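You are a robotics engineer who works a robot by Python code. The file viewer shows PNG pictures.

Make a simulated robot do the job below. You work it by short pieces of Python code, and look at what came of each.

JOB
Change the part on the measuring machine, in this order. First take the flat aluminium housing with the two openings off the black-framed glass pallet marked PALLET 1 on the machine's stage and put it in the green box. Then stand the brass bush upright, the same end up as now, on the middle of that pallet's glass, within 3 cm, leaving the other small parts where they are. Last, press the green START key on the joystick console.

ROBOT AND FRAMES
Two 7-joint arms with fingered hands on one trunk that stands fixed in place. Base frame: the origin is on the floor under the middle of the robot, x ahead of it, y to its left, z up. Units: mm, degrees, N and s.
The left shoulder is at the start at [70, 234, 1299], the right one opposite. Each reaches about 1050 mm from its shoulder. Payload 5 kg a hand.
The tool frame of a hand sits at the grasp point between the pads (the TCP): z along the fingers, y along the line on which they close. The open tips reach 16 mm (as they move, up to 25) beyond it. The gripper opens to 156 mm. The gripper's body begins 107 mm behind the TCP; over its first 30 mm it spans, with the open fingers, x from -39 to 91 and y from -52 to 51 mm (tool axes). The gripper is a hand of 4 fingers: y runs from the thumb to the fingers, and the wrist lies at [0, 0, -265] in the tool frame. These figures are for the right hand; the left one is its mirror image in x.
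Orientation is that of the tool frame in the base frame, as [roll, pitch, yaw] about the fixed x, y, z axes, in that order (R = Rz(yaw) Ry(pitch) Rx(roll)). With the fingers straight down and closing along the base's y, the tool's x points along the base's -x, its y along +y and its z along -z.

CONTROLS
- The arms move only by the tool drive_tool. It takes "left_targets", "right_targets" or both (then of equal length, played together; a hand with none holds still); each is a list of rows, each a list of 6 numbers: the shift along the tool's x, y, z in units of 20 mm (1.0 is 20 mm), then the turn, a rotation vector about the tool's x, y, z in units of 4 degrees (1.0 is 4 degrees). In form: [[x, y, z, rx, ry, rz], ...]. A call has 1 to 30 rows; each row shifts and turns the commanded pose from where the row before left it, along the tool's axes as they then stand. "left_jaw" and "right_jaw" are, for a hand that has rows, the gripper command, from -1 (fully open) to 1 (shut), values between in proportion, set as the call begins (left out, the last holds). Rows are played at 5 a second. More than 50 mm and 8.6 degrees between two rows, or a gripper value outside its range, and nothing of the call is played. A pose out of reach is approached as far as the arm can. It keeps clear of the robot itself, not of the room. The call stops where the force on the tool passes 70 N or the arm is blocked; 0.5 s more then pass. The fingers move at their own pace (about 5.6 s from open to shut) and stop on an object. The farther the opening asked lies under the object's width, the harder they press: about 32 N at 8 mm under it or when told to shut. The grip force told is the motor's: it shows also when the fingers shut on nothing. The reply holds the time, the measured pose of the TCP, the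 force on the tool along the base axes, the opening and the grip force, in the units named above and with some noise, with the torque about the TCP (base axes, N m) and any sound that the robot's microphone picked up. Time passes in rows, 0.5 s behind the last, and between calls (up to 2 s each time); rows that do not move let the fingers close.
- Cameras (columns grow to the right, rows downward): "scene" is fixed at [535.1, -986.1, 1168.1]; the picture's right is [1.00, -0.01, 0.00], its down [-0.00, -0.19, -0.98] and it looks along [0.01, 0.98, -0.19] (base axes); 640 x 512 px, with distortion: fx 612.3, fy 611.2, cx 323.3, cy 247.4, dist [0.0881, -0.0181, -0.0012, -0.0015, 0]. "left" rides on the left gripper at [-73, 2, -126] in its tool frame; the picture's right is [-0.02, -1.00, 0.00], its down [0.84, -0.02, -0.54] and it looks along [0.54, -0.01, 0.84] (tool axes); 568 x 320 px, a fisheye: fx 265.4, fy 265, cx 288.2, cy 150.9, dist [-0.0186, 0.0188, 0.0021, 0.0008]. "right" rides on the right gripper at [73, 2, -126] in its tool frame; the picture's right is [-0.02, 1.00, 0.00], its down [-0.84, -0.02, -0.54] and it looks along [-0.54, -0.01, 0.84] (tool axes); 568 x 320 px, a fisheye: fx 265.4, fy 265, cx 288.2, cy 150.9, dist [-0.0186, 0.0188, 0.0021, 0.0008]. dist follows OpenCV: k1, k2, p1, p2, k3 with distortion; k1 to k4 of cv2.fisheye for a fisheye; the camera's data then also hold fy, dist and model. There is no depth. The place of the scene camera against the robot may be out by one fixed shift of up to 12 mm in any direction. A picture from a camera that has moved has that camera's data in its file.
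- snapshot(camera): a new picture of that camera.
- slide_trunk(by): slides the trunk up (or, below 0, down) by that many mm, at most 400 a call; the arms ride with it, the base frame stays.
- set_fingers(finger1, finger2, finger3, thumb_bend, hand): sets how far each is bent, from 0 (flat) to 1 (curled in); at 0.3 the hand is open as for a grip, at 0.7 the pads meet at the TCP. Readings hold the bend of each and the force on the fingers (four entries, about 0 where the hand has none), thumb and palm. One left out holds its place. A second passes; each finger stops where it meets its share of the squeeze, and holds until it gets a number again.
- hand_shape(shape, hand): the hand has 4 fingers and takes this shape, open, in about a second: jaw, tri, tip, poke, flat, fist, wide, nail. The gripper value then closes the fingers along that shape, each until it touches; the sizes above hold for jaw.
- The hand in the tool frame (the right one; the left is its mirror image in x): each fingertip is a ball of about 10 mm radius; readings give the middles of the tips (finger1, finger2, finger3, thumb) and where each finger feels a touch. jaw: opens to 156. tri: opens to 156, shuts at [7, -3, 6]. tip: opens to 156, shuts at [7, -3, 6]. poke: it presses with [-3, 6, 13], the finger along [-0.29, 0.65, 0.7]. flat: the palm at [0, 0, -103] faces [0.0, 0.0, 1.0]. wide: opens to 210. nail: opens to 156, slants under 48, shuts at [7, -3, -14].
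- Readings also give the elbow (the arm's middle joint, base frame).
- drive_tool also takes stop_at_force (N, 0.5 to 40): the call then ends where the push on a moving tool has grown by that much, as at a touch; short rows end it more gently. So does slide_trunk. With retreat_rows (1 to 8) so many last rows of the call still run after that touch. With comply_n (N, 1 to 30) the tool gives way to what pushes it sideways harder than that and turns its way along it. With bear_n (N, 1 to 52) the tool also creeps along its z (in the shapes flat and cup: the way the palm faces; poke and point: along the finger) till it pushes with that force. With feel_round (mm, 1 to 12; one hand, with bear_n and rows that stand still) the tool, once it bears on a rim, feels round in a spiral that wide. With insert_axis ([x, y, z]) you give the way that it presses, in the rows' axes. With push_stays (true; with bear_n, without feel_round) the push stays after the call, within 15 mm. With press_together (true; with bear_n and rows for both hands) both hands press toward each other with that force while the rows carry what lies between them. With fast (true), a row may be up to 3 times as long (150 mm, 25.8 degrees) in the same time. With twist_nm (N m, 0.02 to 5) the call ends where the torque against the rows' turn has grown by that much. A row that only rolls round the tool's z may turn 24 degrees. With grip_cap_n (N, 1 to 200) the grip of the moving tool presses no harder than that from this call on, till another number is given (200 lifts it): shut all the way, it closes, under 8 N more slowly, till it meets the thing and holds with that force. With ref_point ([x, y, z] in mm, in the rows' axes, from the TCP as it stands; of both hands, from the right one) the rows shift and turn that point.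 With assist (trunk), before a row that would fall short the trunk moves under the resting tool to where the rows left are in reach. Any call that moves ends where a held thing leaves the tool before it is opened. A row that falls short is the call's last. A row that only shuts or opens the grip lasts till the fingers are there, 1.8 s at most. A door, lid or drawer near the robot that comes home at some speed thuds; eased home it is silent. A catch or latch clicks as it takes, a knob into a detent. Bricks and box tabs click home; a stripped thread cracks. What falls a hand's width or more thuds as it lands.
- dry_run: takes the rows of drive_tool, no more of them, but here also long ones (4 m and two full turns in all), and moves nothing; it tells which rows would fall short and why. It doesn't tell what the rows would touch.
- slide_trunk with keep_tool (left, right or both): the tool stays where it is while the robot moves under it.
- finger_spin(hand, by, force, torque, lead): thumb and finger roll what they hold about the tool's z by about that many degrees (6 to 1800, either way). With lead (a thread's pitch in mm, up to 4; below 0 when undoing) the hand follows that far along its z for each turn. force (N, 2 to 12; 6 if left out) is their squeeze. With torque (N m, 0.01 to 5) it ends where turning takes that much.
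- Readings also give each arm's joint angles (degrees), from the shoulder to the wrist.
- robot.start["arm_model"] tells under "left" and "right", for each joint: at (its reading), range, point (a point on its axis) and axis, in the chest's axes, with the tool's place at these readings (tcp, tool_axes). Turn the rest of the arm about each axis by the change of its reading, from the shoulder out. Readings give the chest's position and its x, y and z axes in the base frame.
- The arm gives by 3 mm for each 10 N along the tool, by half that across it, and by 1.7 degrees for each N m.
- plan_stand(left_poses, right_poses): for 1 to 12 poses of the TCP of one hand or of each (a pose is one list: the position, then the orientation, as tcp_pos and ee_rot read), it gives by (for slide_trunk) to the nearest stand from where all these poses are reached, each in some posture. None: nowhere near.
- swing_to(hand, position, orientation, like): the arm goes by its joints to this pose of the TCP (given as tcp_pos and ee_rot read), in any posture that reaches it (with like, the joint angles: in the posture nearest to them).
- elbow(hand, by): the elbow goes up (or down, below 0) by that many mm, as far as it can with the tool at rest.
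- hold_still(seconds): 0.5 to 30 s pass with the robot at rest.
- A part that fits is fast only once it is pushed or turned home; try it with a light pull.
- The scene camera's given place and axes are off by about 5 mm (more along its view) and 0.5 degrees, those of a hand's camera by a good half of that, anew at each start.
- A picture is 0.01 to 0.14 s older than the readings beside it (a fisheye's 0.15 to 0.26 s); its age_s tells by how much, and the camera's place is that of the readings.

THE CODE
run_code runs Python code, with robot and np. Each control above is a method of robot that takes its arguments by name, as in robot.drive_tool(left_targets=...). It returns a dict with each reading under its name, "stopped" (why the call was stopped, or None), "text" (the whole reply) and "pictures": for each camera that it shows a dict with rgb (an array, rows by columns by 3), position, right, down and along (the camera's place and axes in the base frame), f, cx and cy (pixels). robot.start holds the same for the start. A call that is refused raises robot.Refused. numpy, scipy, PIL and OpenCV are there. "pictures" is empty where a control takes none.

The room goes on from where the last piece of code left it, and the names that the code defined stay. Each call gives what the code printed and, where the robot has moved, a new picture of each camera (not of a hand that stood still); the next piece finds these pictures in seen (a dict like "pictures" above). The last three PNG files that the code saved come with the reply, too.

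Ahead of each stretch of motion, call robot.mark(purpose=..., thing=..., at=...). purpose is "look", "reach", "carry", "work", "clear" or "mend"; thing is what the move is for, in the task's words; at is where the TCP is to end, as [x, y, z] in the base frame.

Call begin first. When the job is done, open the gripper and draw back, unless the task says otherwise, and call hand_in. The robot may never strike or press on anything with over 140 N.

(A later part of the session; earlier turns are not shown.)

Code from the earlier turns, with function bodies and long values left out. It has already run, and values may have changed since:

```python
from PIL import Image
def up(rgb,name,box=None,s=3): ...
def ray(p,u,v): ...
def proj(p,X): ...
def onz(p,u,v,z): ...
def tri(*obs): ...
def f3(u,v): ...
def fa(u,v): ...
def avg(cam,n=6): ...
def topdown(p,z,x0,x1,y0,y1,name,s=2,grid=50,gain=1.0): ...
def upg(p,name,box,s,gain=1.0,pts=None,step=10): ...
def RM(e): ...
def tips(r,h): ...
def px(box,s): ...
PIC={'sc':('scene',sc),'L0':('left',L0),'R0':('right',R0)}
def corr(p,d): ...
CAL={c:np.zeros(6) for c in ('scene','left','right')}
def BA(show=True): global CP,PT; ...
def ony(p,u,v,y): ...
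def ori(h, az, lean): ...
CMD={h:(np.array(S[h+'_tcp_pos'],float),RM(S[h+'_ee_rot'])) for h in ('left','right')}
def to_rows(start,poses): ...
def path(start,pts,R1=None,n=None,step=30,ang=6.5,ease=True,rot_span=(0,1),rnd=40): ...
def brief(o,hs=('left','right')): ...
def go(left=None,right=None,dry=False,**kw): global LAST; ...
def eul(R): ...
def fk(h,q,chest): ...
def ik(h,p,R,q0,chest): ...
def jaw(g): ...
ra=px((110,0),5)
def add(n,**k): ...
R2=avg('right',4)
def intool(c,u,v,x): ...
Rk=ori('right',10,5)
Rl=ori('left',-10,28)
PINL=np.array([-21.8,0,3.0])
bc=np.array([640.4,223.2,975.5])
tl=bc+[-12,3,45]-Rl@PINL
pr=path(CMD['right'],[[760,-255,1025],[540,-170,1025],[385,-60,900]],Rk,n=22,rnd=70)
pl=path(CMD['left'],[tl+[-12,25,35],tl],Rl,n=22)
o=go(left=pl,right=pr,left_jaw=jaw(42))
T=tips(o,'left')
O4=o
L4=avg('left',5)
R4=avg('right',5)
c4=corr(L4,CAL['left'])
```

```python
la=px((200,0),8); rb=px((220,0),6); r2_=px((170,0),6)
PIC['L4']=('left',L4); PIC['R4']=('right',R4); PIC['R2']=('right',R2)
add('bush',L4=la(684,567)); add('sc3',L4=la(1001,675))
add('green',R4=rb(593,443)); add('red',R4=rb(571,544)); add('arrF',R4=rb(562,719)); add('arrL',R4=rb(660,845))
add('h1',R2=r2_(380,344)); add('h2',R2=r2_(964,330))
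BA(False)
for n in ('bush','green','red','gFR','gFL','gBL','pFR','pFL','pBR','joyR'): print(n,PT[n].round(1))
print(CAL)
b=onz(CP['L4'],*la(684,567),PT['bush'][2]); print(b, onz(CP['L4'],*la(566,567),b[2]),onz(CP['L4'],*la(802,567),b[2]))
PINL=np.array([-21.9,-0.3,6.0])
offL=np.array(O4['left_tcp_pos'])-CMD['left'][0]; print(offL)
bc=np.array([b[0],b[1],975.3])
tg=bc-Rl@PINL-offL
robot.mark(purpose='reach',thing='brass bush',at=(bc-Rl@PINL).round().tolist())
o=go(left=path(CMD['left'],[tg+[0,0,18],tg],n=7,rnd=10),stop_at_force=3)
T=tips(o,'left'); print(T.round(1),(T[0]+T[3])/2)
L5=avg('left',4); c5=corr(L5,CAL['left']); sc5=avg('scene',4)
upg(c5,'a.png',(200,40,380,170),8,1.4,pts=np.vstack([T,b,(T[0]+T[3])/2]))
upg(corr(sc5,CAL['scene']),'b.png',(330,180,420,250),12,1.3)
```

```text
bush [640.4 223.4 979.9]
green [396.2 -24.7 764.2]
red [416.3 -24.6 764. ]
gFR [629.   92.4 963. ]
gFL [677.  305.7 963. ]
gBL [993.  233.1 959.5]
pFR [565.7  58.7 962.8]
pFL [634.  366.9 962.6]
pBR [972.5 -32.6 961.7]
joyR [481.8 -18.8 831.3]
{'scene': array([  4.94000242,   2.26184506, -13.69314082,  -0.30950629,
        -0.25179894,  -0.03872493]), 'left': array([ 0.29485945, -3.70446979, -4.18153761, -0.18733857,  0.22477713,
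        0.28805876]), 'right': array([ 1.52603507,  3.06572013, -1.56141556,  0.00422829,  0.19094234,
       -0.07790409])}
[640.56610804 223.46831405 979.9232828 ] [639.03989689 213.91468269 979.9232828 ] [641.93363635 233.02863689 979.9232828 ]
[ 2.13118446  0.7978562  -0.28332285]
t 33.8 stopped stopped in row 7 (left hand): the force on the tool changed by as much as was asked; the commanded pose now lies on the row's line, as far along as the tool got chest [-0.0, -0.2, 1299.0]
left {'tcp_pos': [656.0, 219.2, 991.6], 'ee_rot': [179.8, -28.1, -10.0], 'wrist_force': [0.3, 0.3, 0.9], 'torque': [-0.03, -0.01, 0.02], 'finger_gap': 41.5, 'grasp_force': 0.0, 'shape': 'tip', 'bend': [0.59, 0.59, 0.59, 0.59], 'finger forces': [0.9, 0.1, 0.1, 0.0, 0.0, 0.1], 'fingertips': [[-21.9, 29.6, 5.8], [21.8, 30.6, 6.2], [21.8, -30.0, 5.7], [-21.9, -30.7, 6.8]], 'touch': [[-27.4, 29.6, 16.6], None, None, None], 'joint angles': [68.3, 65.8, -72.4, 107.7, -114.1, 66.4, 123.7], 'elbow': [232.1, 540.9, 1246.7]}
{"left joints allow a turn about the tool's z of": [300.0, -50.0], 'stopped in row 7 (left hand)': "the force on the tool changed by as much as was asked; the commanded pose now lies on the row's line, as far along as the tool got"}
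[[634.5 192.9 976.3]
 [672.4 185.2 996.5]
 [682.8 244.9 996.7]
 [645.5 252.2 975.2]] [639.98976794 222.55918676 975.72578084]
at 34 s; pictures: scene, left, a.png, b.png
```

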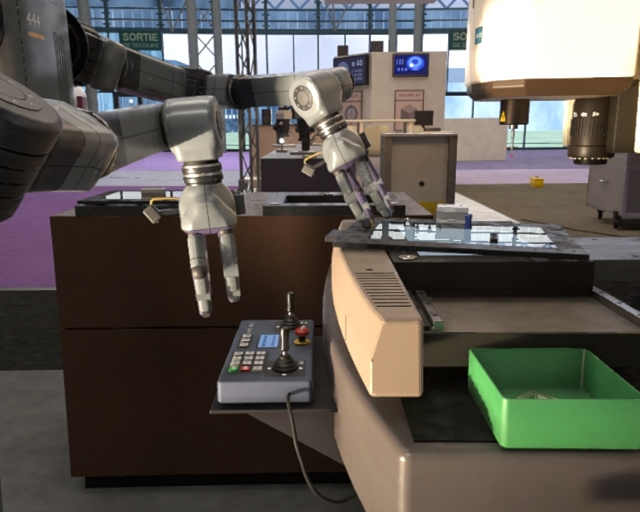

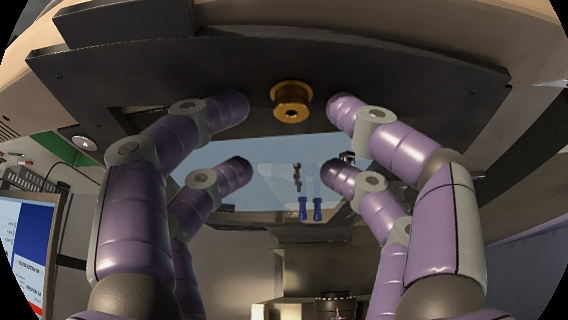

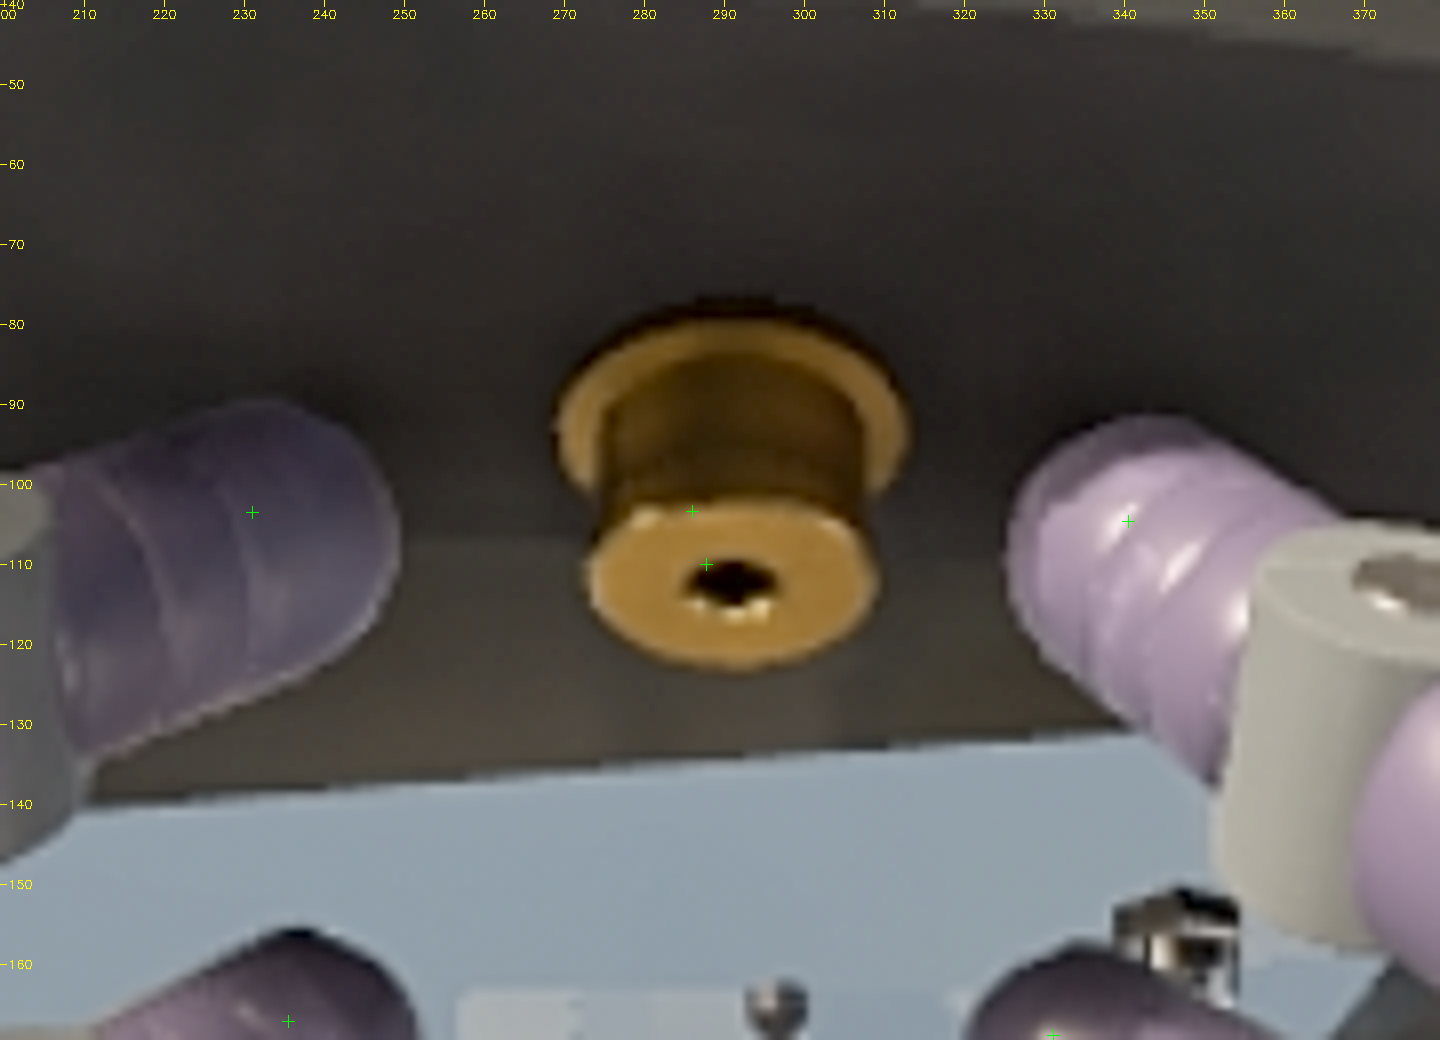

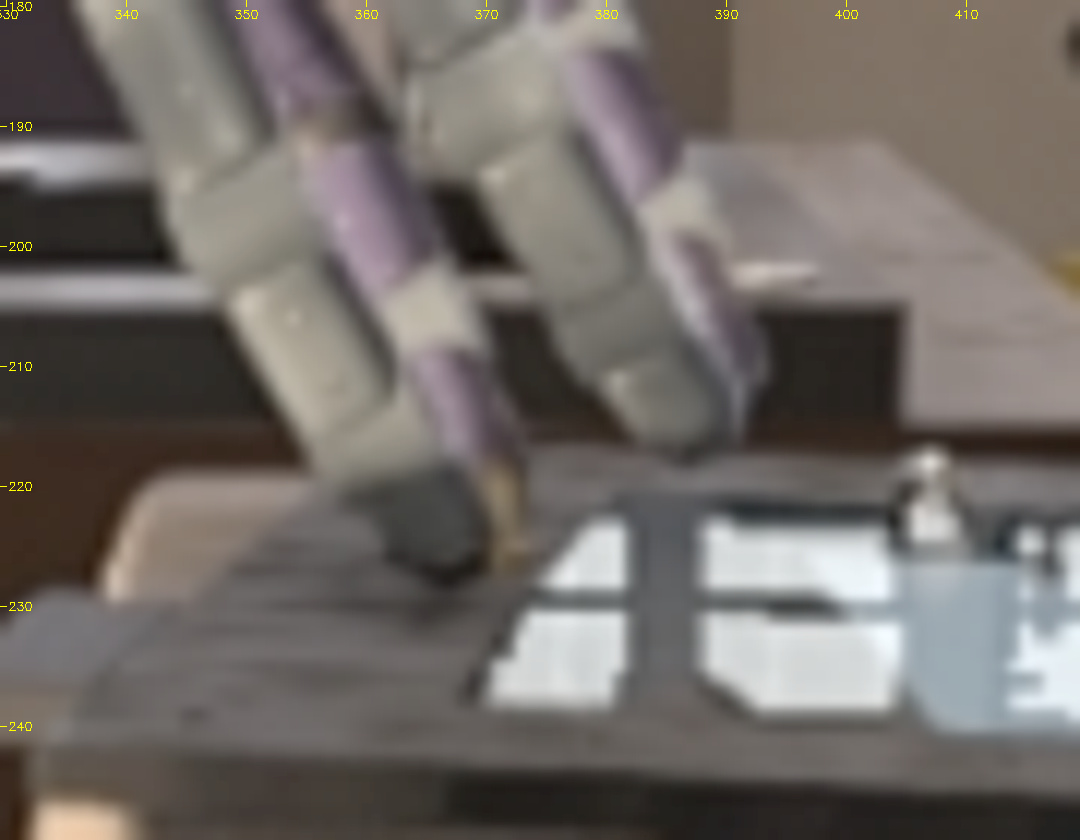

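```python
p,R=CMD['left']
o=go(left=[(p+[0.3,1.7,0.5],R)]*7,left_jaw=jaw(8),grip_cap_n=10)
T=tips(o,'left'); print(T.round(1),(T[0]+T[3])/2)
L6=avg('left',4); c6=corr(L6,CAL['left'])
upg(c6,'a.png',(200,40,380,170),8,1.4,pts=np.vstack([T,b,(T[0]+T[3])/2]))
```

```text
t 35.3 stopped None chest [0.2, -0.1, 1299.0]
left {'tcp_pos': [656.1, 221.2, 992.1], 'ee_rot': [179.9, -28.2, -10.0], 'wrist_force': [0.5, 0.0, 0.2], 'mean force': [0.03, -0.09, 0.11], 'torque': [0.04, 0.01, 0.02], 'finger_gap': 15.5, 'grasp_force': 4.7, 'shape': 'tip', 'bend': [0.66, 0.7, 0.7, 0.66], 'finger forces': [3.4, 0.0, 0.0, 0.1, 3.1, 0.0], 'fingertips': [[-21.8, 18.0, 6.1], [21.7, 10.7, 4.4], [22.1, -10.4, 4.0], [-22.2, -16.9, 6.1]], 'touch': [[-23.9, 10.4, 6.1], None, None, [-21.1, -9.4, 6.9]], 'joint angles': [68.3, 65.9, -72.4, 107.8, -114.1, 66.4, 123.6], 'elbow': [232.8, 542.6, 1245.2]}
{"left joints allow a turn about the tool's z of": [300.0, -50.0]}
[[636.9 206.3 976.5]
 [675.1 207.  998.5]
 [679.  227.7 999. ]
 [642.6 240.7 976.2]] [639.74684257 223.51420835 976.32878629]
at 35 s; pictures: scene, left, a.png
```

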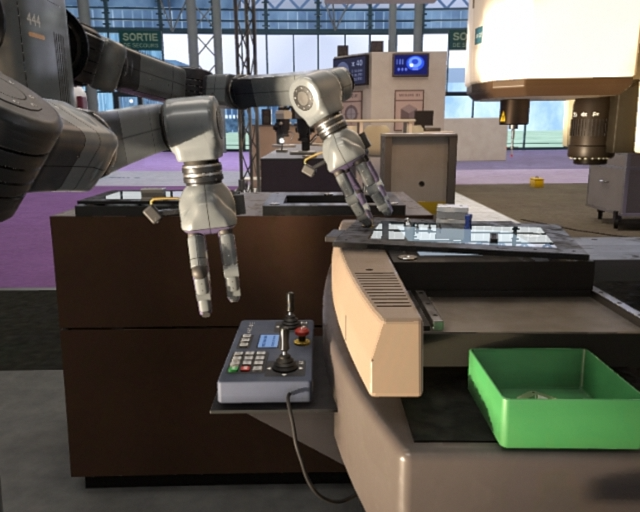

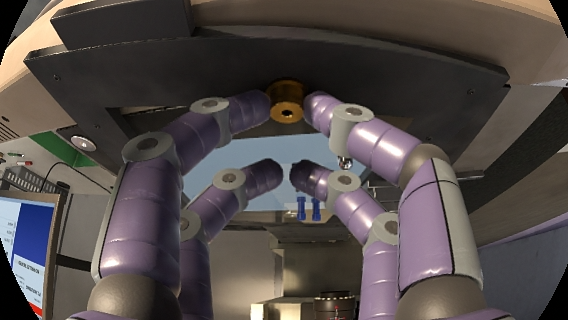

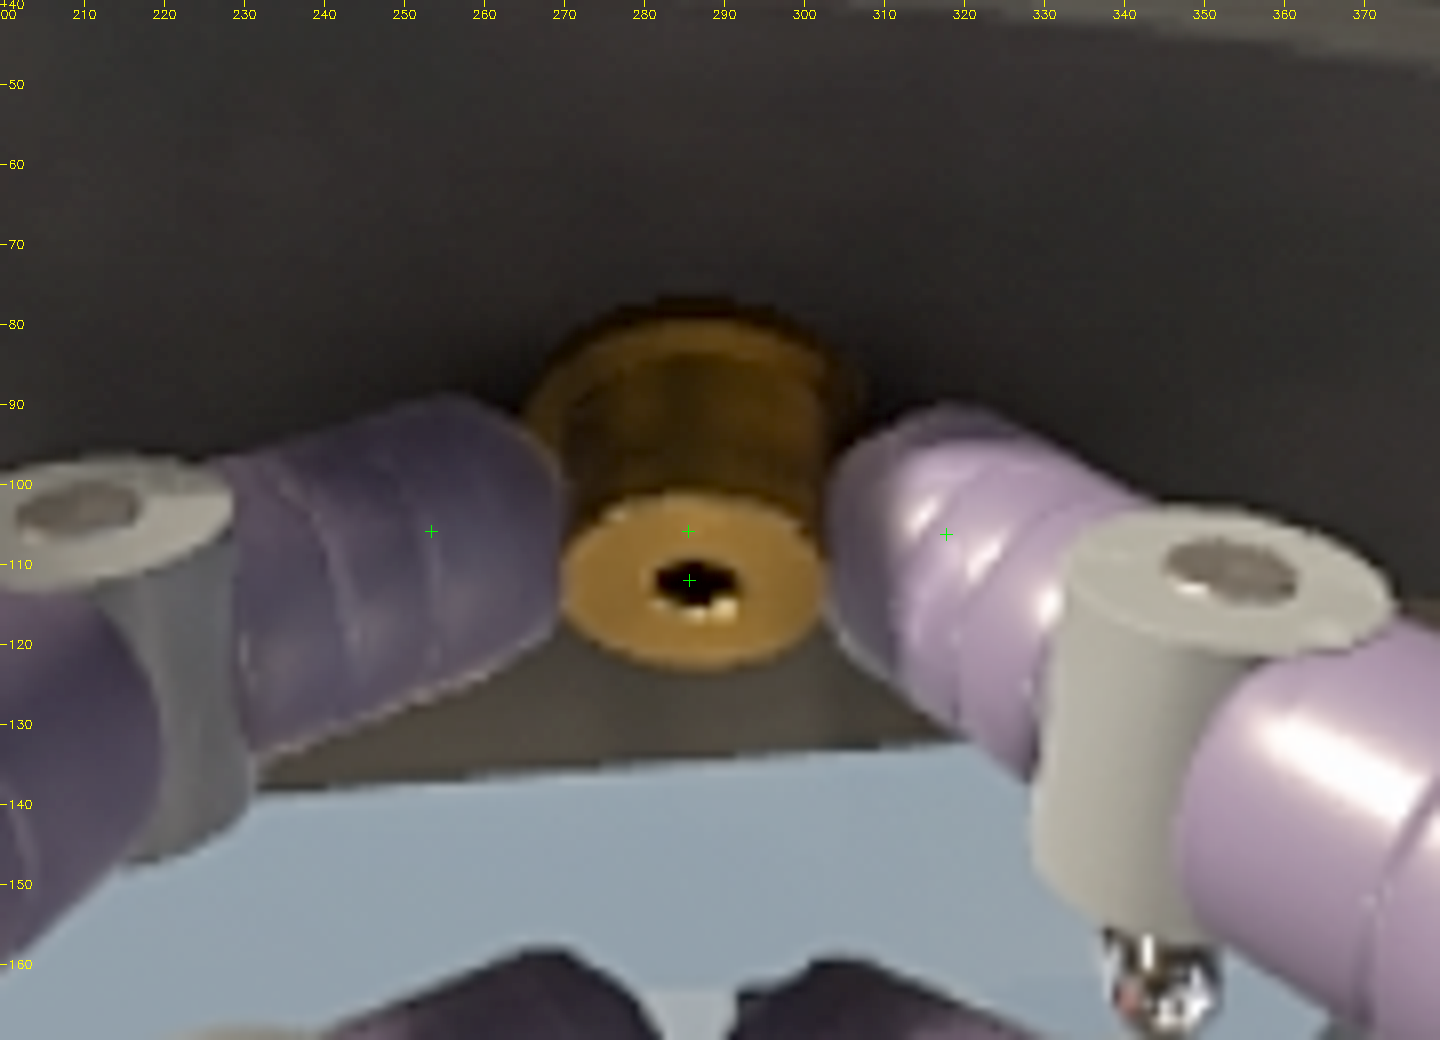

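```python
gBR=onz(CP['R1'],*ra(578,936),962.8); gBL=onz(CP['R1'],*ra(1235,977),962.8)
mid=(PT['gFR']+PT['gFL']+gBR+gBL)/4; print(gBR,gBL,mid)
p,R=CMD['left']; p_pick=p.copy()
dl=np.array([805.5,161.5,0])-np.array([b[0],b[1],0])
robot.mark(purpose='carry',thing='brass bush',at=(p+dl).round().tolist())
o=go(left=path(CMD['left'],[p+[0,0,38],p+dl+[0,0,38],p+dl+[0,0,13]],step=17,rnd=25),left_jaw=jaw(4))
T=tips(o,'left'); print(T.round(1),(T[0]+T[3])/2)
L7=avg('left',4); c7=corr(L7,CAL['left']); sc7=avg('scene',3)
upg(c7,'a.png',(200,40,380,170),8,1.4,pts=np.vstack([T,mid]))
upg(sc7,'b.png',(360,30,540,260),5,1.2,step=20)
```

```text
[937.88905785  23.11166397 962.8       ] [986.77117336 231.76657129 962.8       ] [807.65278453 163.24415019 962.90221782]
t 38.8 stopped None chest [0.2, 0.1, 1298.9]
left {'tcp_pos': [821.6, 160.1, 1005.7], 'ee_rot': [179.9, -28.1, -10.0], 'wrist_force': [0.3, -0.5, 0.0], 'torque': [0.03, 0.0, -0.02], 'finger_gap': 15.0, 'grasp_force': 4.6, 'shape': 'tip', 'bend': [0.66, 0.7, 0.7, 0.66], 'finger forces': [3.6, 0.0, 0.0, 0.1, 3.7, 0.0], 'fingertips': [[-22.5, 16.9, 5.8], [21.6, 9.3, 4.1], [22.3, -9.5, 3.7], [-22.2, -16.9, 6.1]], 'touch': [[-23.2, 9.8, 5.0], None, None, [-21.3, -8.5, 6.0]], 'joint angles': [74.1, 39.0, -71.5, 72.7, -114.9, 68.0, 112.9], 'elbow': [353.4, 427.7, 1227.3]}
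{"left joints allow a turn about the tool's z of": [280.0, -60.0]}
[[ 801.8  146.4  990. ]
 [ 840.6  147.3 1012.3]
 [ 844.3  165.7 1012.9]
 [ 808.1  179.6  989.8]] [804.94212445 163.026688   989.9242376 ]
at 39 s; pictures: scene, left, a.png, b.png
```

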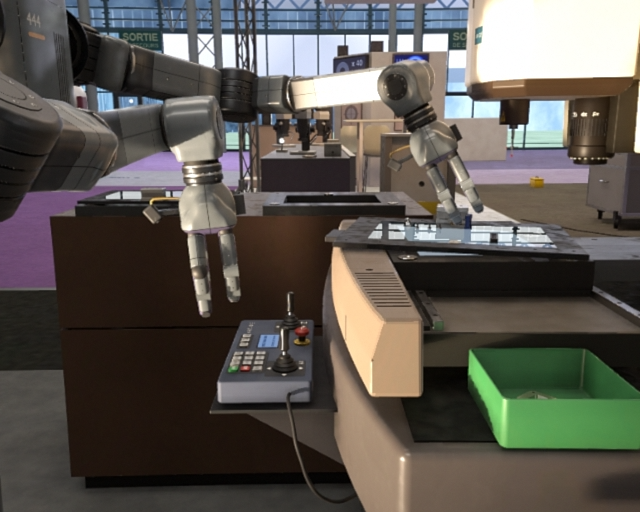

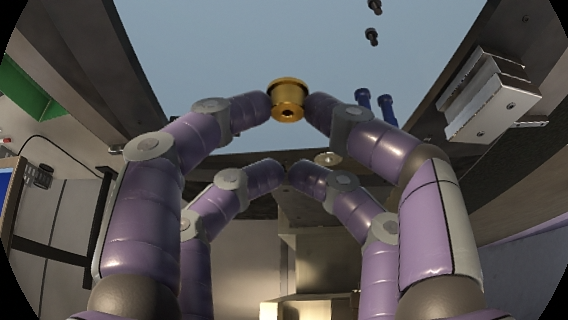

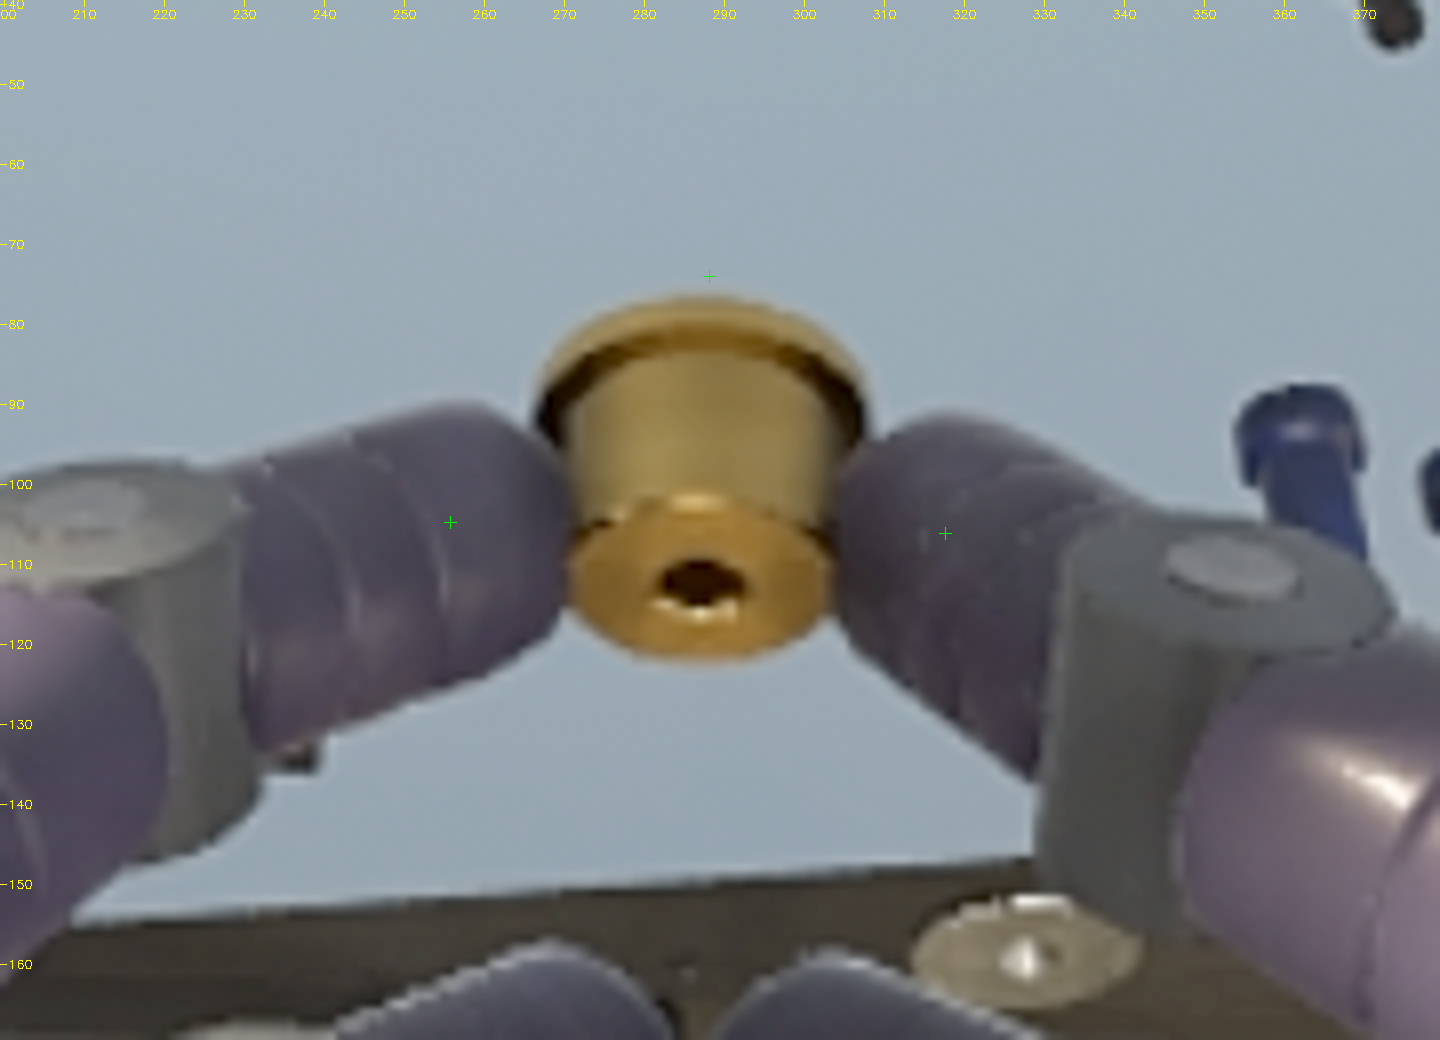

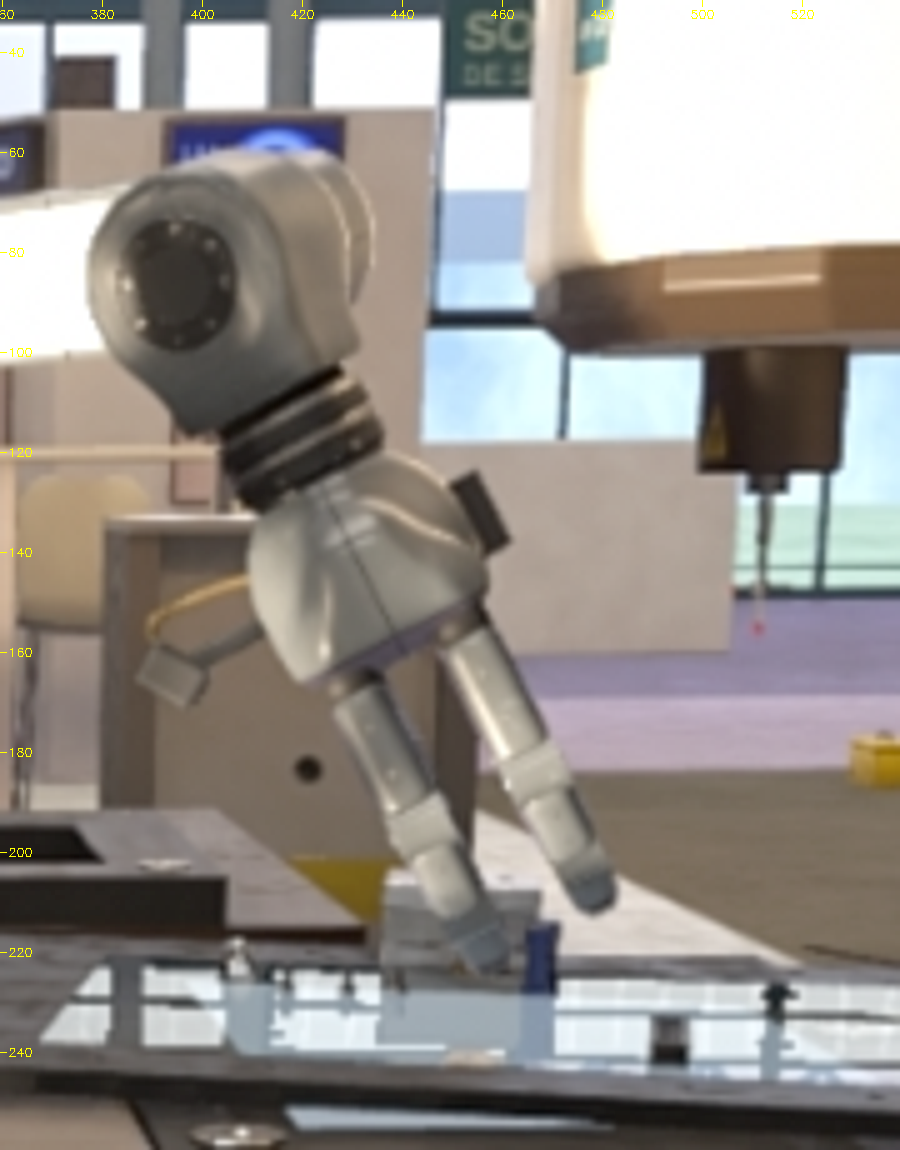

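```python
p,R=CMD['left']
o=go(left=[(p+[0.5,-1,-d],R) for d in (4,8,11,12.5,13.7,14.7,15.7,16.7)],stop_at_force=1.5)
T=tips(o,'left'); print((T[0]+T[3])/2)
```

```text
t 40.6 stopped None chest [0.3, -0.2, 1298.9]
left {'tcp_pos': [822.8, 156.8, 989.5], 'ee_rot': [179.9, -28.2, -10.0], 'wrist_force': [0.0, 0.5, -0.3], 'torque': [0.02, 0.01, 0.02], 'finger_gap': 15.0, 'grasp_force': 4.6, 'shape': 'tip', 'bend': [0.66, 0.7, 0.7, 0.66], 'finger forces': [3.7, 0.0, 0.0, 0.0, 3.7, 0.0], 'fingertips': [[-22.5, 16.9, 5.8], [21.6, 9.3, 4.1], [22.3, -9.5, 3.7], [-22.2, -16.9, 6.1]], 'touch': [[-23.6, 9.9, 5.8], None, None, [-21.5, -9.9, 5.7]], 'joint angles': [73.0, 38.5, -71.9, 72.1, -115.5, 66.6, 113.0], 'elbow': [357.6, 426.6, 1222.8]}
{"left joints allow a turn about the tool's z of": [280.0, -60.0]}
[806.1692654  159.72190231 973.69474285]
at 41 s; pictures: scene, left
```

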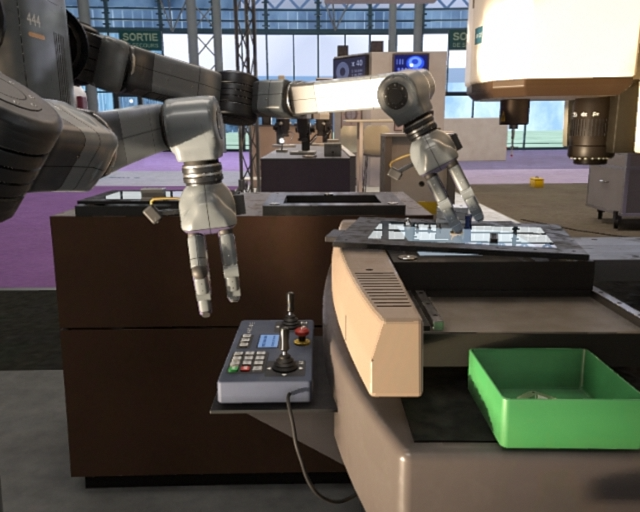

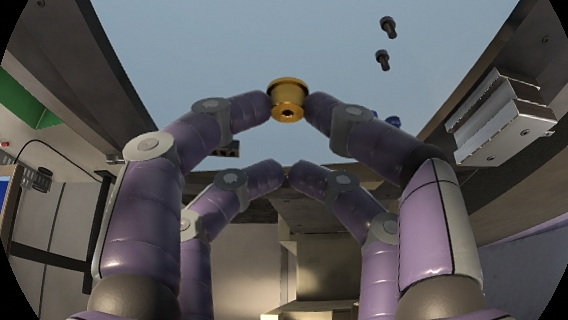

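```python
p,R=CMD['left']
o=go(left=[(p+[0,0,-d],R) for d in (0.8,1.6,2.4,3.2,4.0)],stop_at_force=1.5)
T=tips(o,'left'); print((T[0]+T[3])/2)
L8=avg('left',4); c8=corr(L8,CAL['left']); sc8=avg('scene',3)
upg(c8,'a.png',(200,0,440,170),6,1.4,pts=np.vstack([T,mid]))
upg(sc8,'b.png',(410,190,510,260),12,1.2)
```

```text
t 41.7 stopped stopped in row 3 (left hand): the force on the tool changed by as much as was asked; the commanded pose now lies on the row's line, as far along as the tool got chest [0.1, -0.2, 1298.9]
left {'tcp_pos': [823.1, 156.8, 989.4], 'ee_rot': [179.9, -28.1, -10.0], 'wrist_force': [0.2, 1.0, 0.8], 'torque': [0.03, 0.04, -0.02], 'finger_gap': 15.0, 'grasp_force': 4.5, 'shape': 'tip', 'bend': [0.66, 0.7, 0.7, 0.66], 'finger forces': [4.7, 0.1, 0.0, 0.1, 3.8, 0.0], 'fingertips': [[-22.5, 16.9, 5.8], [21.6, 9.3, 4.1], [22.3, -9.5, 3.7], [-22.2, -16.9, 6.1]], 'touch': [[-24.3, 11.2, 7.0], None, None, [-21.1, -9.2, 6.0]], 'joint angles': [73.0, 38.4, -71.9, 71.9, -115.5, 66.6, 113.0], 'elbow': [357.6, 426.6, 1222.8]}
{"left joints allow a turn about the tool's z of": [280.0, -60.0], 'stopped in row 3 (left hand)': "the force on the tool changed by as much as was asked; the commanded pose now lies on the row's line, as far along as the tool got"}
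[806.44212445 159.726688   973.6242376 ]
at 42 s; pictures: scene, a.png, b.png
```

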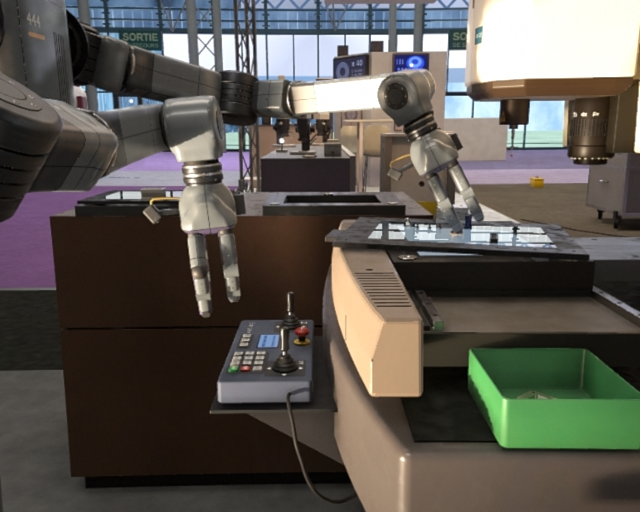

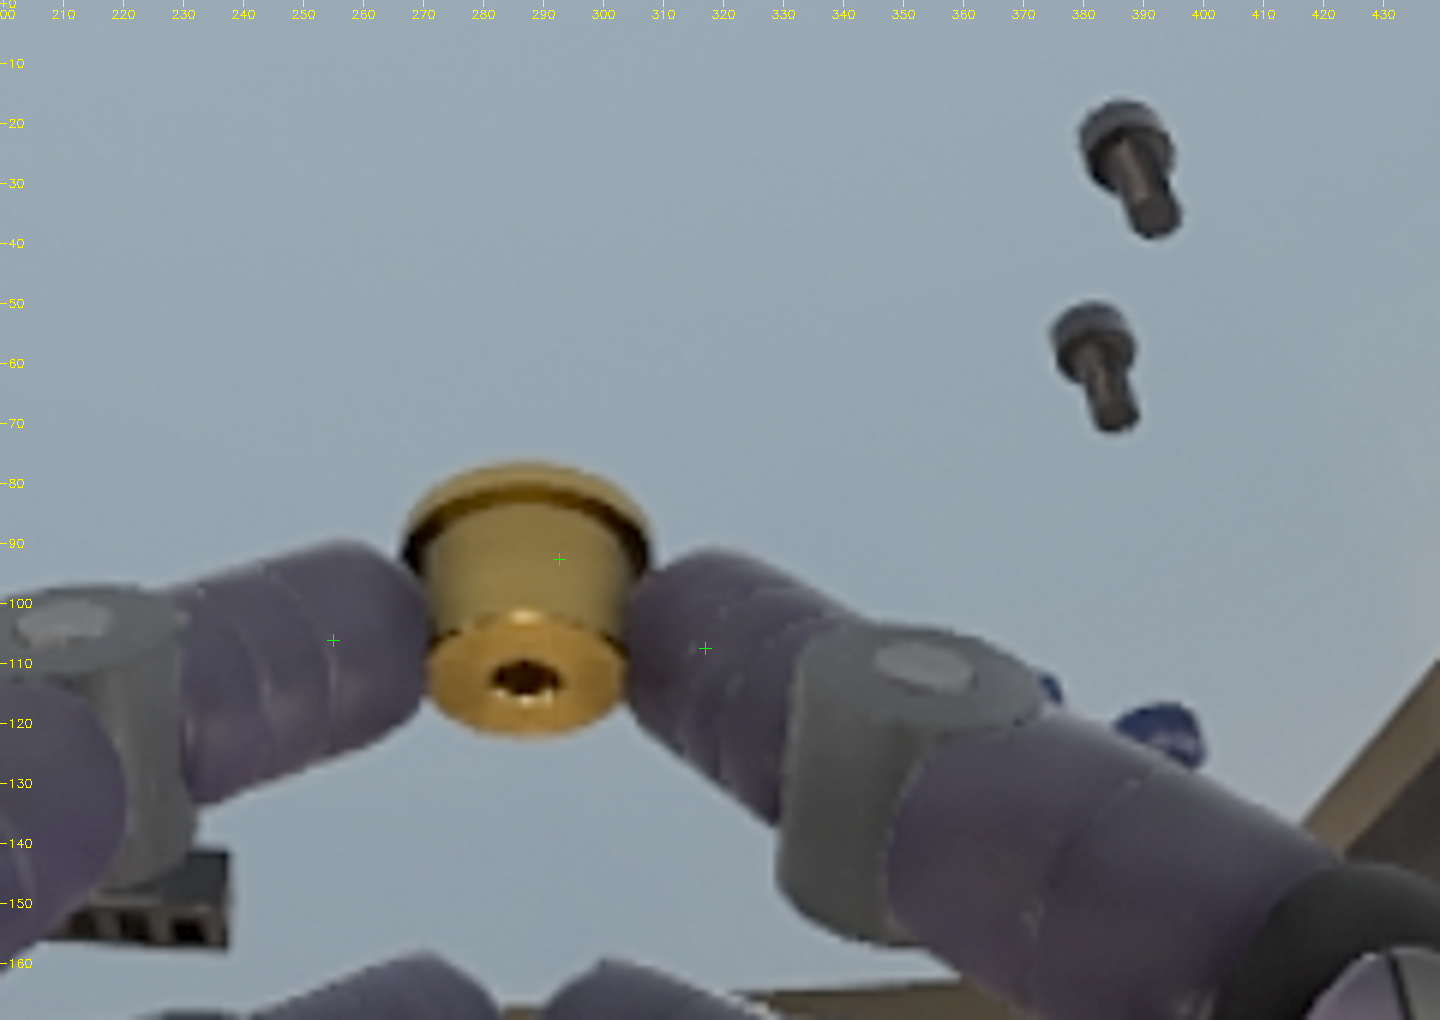

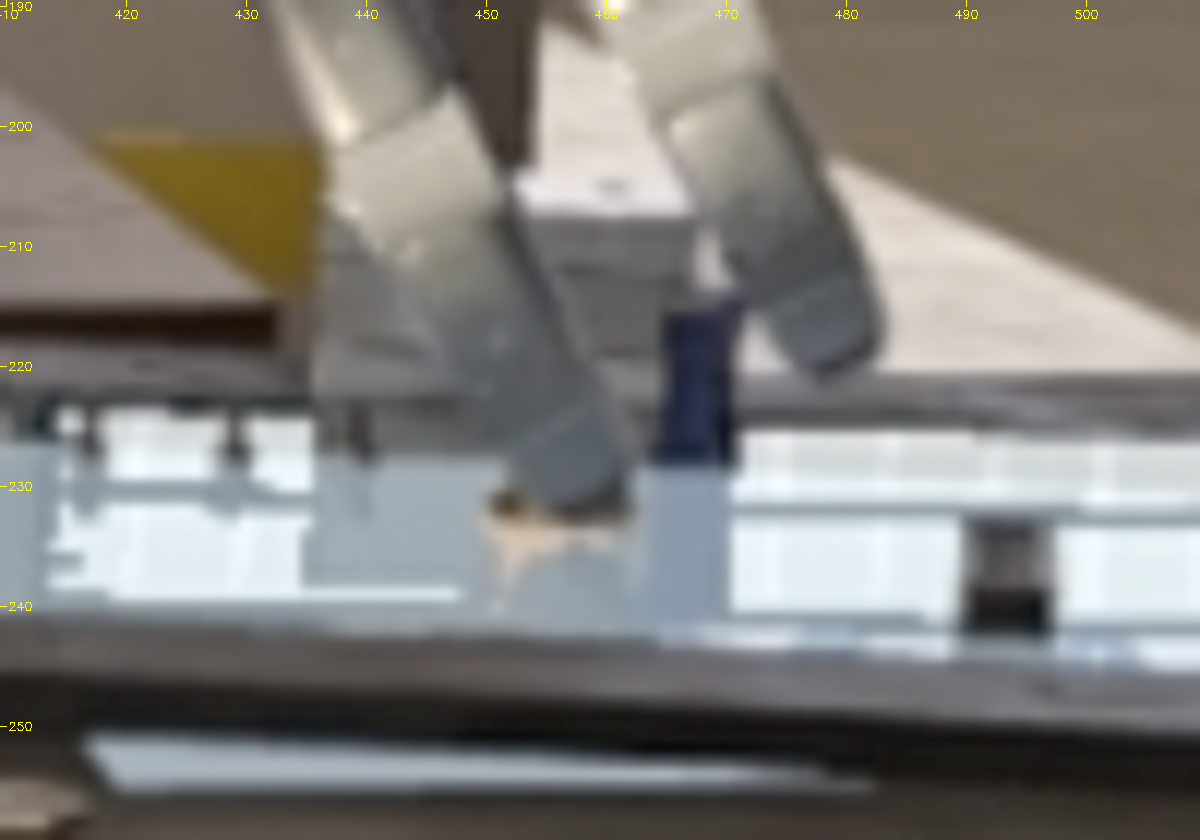

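```python
robot.mark(purpose='clear',thing='brass bush',at=[660,190,1090])
p,R=CMD['left']
o=go(left=[(p,R)]*4,left_jaw=jaw(35))
if o['left_finger_gap']>29:
    o=go(left=path(CMD['left'],[p+[-14,2,45],[660,190,1090]],step=25,rnd=20))
    L9=avg('left',4); c9=corr(L9,CAL['left']); sc9=avg('scene',3)
    upg(c9,'a.png',(150,0,440,190),6,1.4,pts=[mid])
    upg(sc9,'b.png',(350,190,550,260),8,1.2)
```

```text
t 43.4 stopped None chest [0.2, -0.2, 1298.9]
left {'tcp_pos': [822.9, 158.2, 988.4], 'ee_rot': [179.9, -28.1, -10.0], 'wrist_force': [-0.6, -0.7, 0.1], 'mean force': [-0.12, 0.01, 0.77], 'torque': [0.0, 0.03, 0.01], 'finger_gap': 35.7, 'grasp_force': 0.1, 'shape': 'tip', 'bend': [0.6, 0.61, 0.61, 0.61], 'finger forces': [0.3, 0.0, 0.0, 0.0, 0.0, 0.0], 'fingertips': [[-21.2, 28.4, 6.0], [22.3, 26.9, 6.6], [21.8, -26.8, 6.9], [-22.3, -26.9, 6.2]], 'joint angles': [73.0, 38.5, -71.8, 72.0, -115.4, 66.6, 112.9], 'elbow': [352.6, 426.1, 1223.3]}
{"left joints allow a turn about the tool's z of": [280.0, -60.0]}
t 46.0 stopped None chest [-0.0, -0.0, 1298.9]
left {'tcp_pos': [658.5, 192.1, 1088.2], 'ee_rot': [179.9, -28.2, -10.0], 'wrist_force': [0.3, -0.2, 0.0], 'torque': [-0.01, -0.03, -0.01], 'finger_gap': 35.3, 'grasp_force': 0.1, 'shape': 'tip', 'bend': [0.61, 0.61, 0.61, 0.61], 'finger forces': [0.0, 0.0, 0.1, 0.0, 0.0, 0.0], 'fingertips': [[-22.1, 28.4, 5.7], [22.3, 26.9, 6.6], [21.8, -26.8, 6.9], [-22.3, -26.9, 6.2]], 'joint angles': [74.0, 61.8, -66.3, 108.2, -110.1, 77.9, 124.5], 'elbow': [257.5, 531.4, 1259.8]}
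{"left joints allow a turn about the tool's z of": [300.0, -50.0]}
at 46 s; pictures: scene, left, a.png, b.png
```

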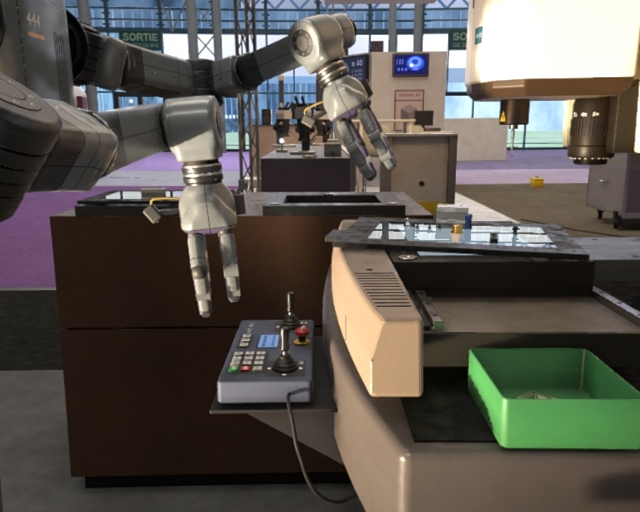

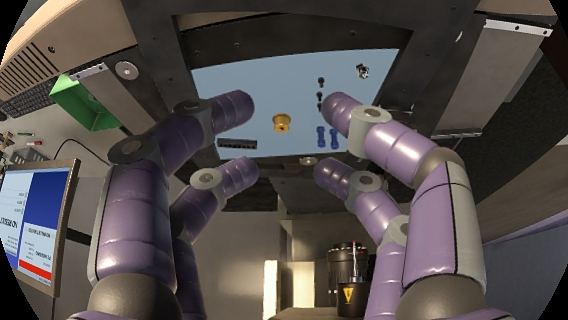

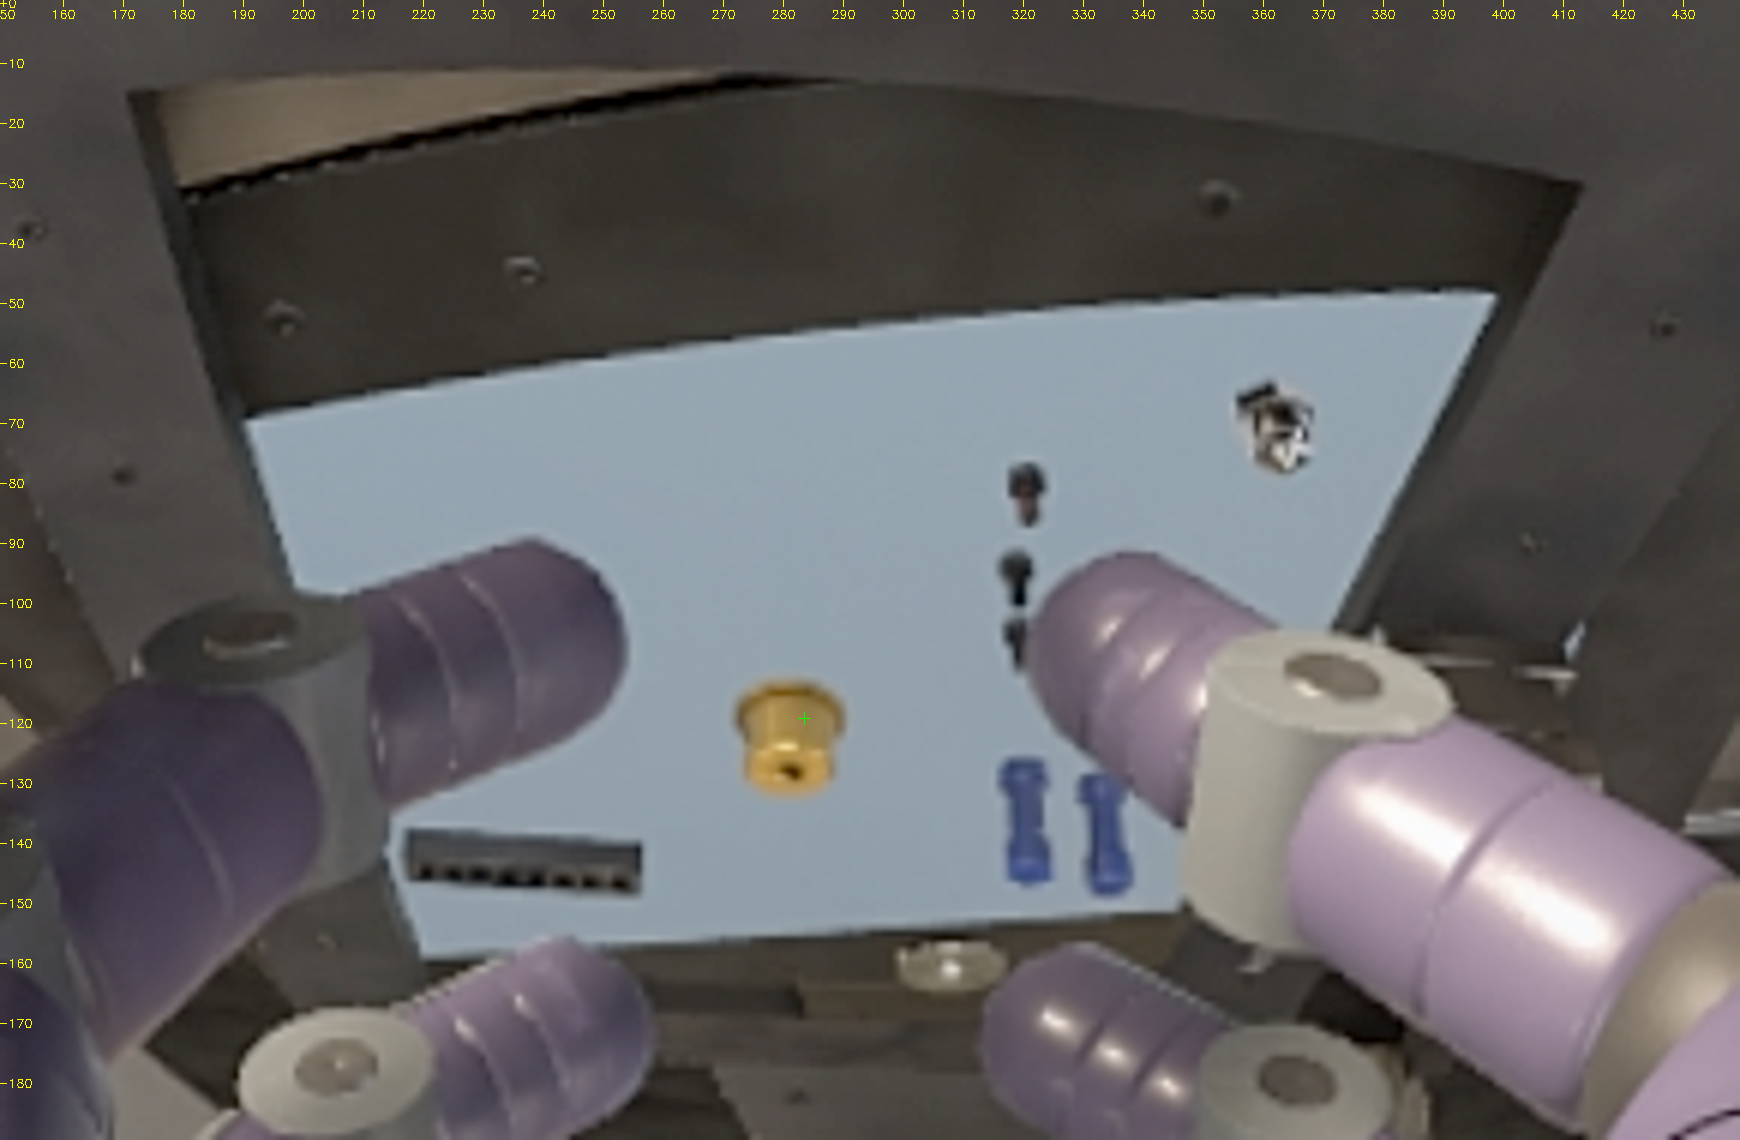

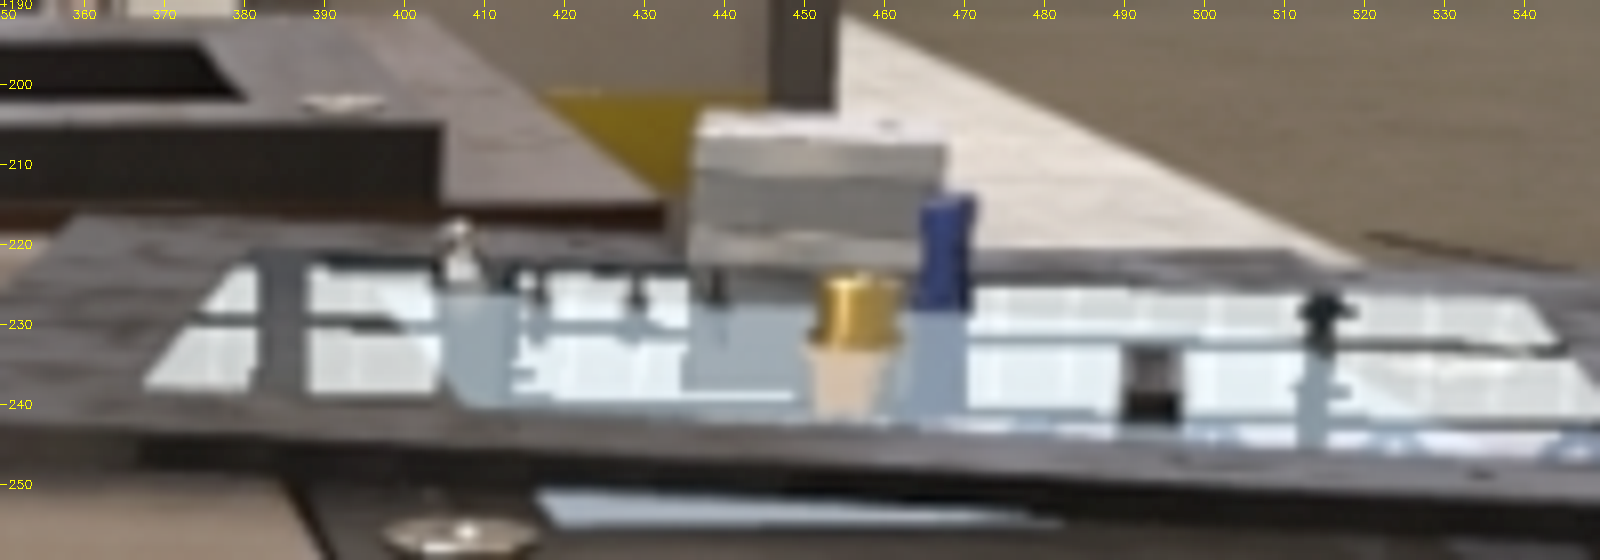

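```python
robot.mark(purpose='reach',thing='green START key',at=[396,-28,800])
o=robot.hand_shape(shape='poke',hand='right'); brief(o,['right']); O10=o
print(tips(o,'right').round(1))
R10=avg('right',4); sc10=avg('scene',4)
T=tips(o,'right')
upg(corr(R10,CAL['right']),'a.png',(84,0,534,320),3.5,1.4,pts=np.vstack([T,PT['green']]),step=20)
upg(corr(sc10,CAL['scene']),'b.png',(130,170,340,420),5,1.3,pts=np.vstack([T,PT['green']]),step=20)
Image.fromarray(L9['rgb']).crop((0,150,100,310)).rotate(180).resize((700,1120),Image.BICUBIC).save('c.png')
```

```text
t 47.6 stopped None chest [0.2, -0.1, 1298.9]
right {'tcp_pos': [384.3, -61.0, 902.9], 'ee_rot': [179.7, 5.3, -169.8], 'wrist_force': [0.4, 0.3, -0.9], 'torque': [0.0, 0.01, 0.02], 'finger_gap': 0.0, 'grasp_force': 0.1, 'shape': 'poke', 'bend': [0.78, 0.8, 0.81, 0.3], 'finger forces': [0.0, 0.1, 0.0, 0.1, 0.1, 0.0], 'fingertips': [[22.1, 14.5, -34.8], [-21.9, 11.8, -37.5], [-21.6, -12.5, -39.2], [1.2, -1.5, 4.5]], 'joint angles': [52.0, 51.7, -85.1, 143.8, 50.9, -92.4, -10.6], 'elbow': [265.7, -490.1, 1153.1]}
[[356.9 -51.4 935.6]
 [400.3 -46.3 942.3]
 [404.2 -70.3 943.9]
 [383.8 -62.6 898.3]]
at 48 s; pictures: scene, right, a.png, b.png, c.png
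```

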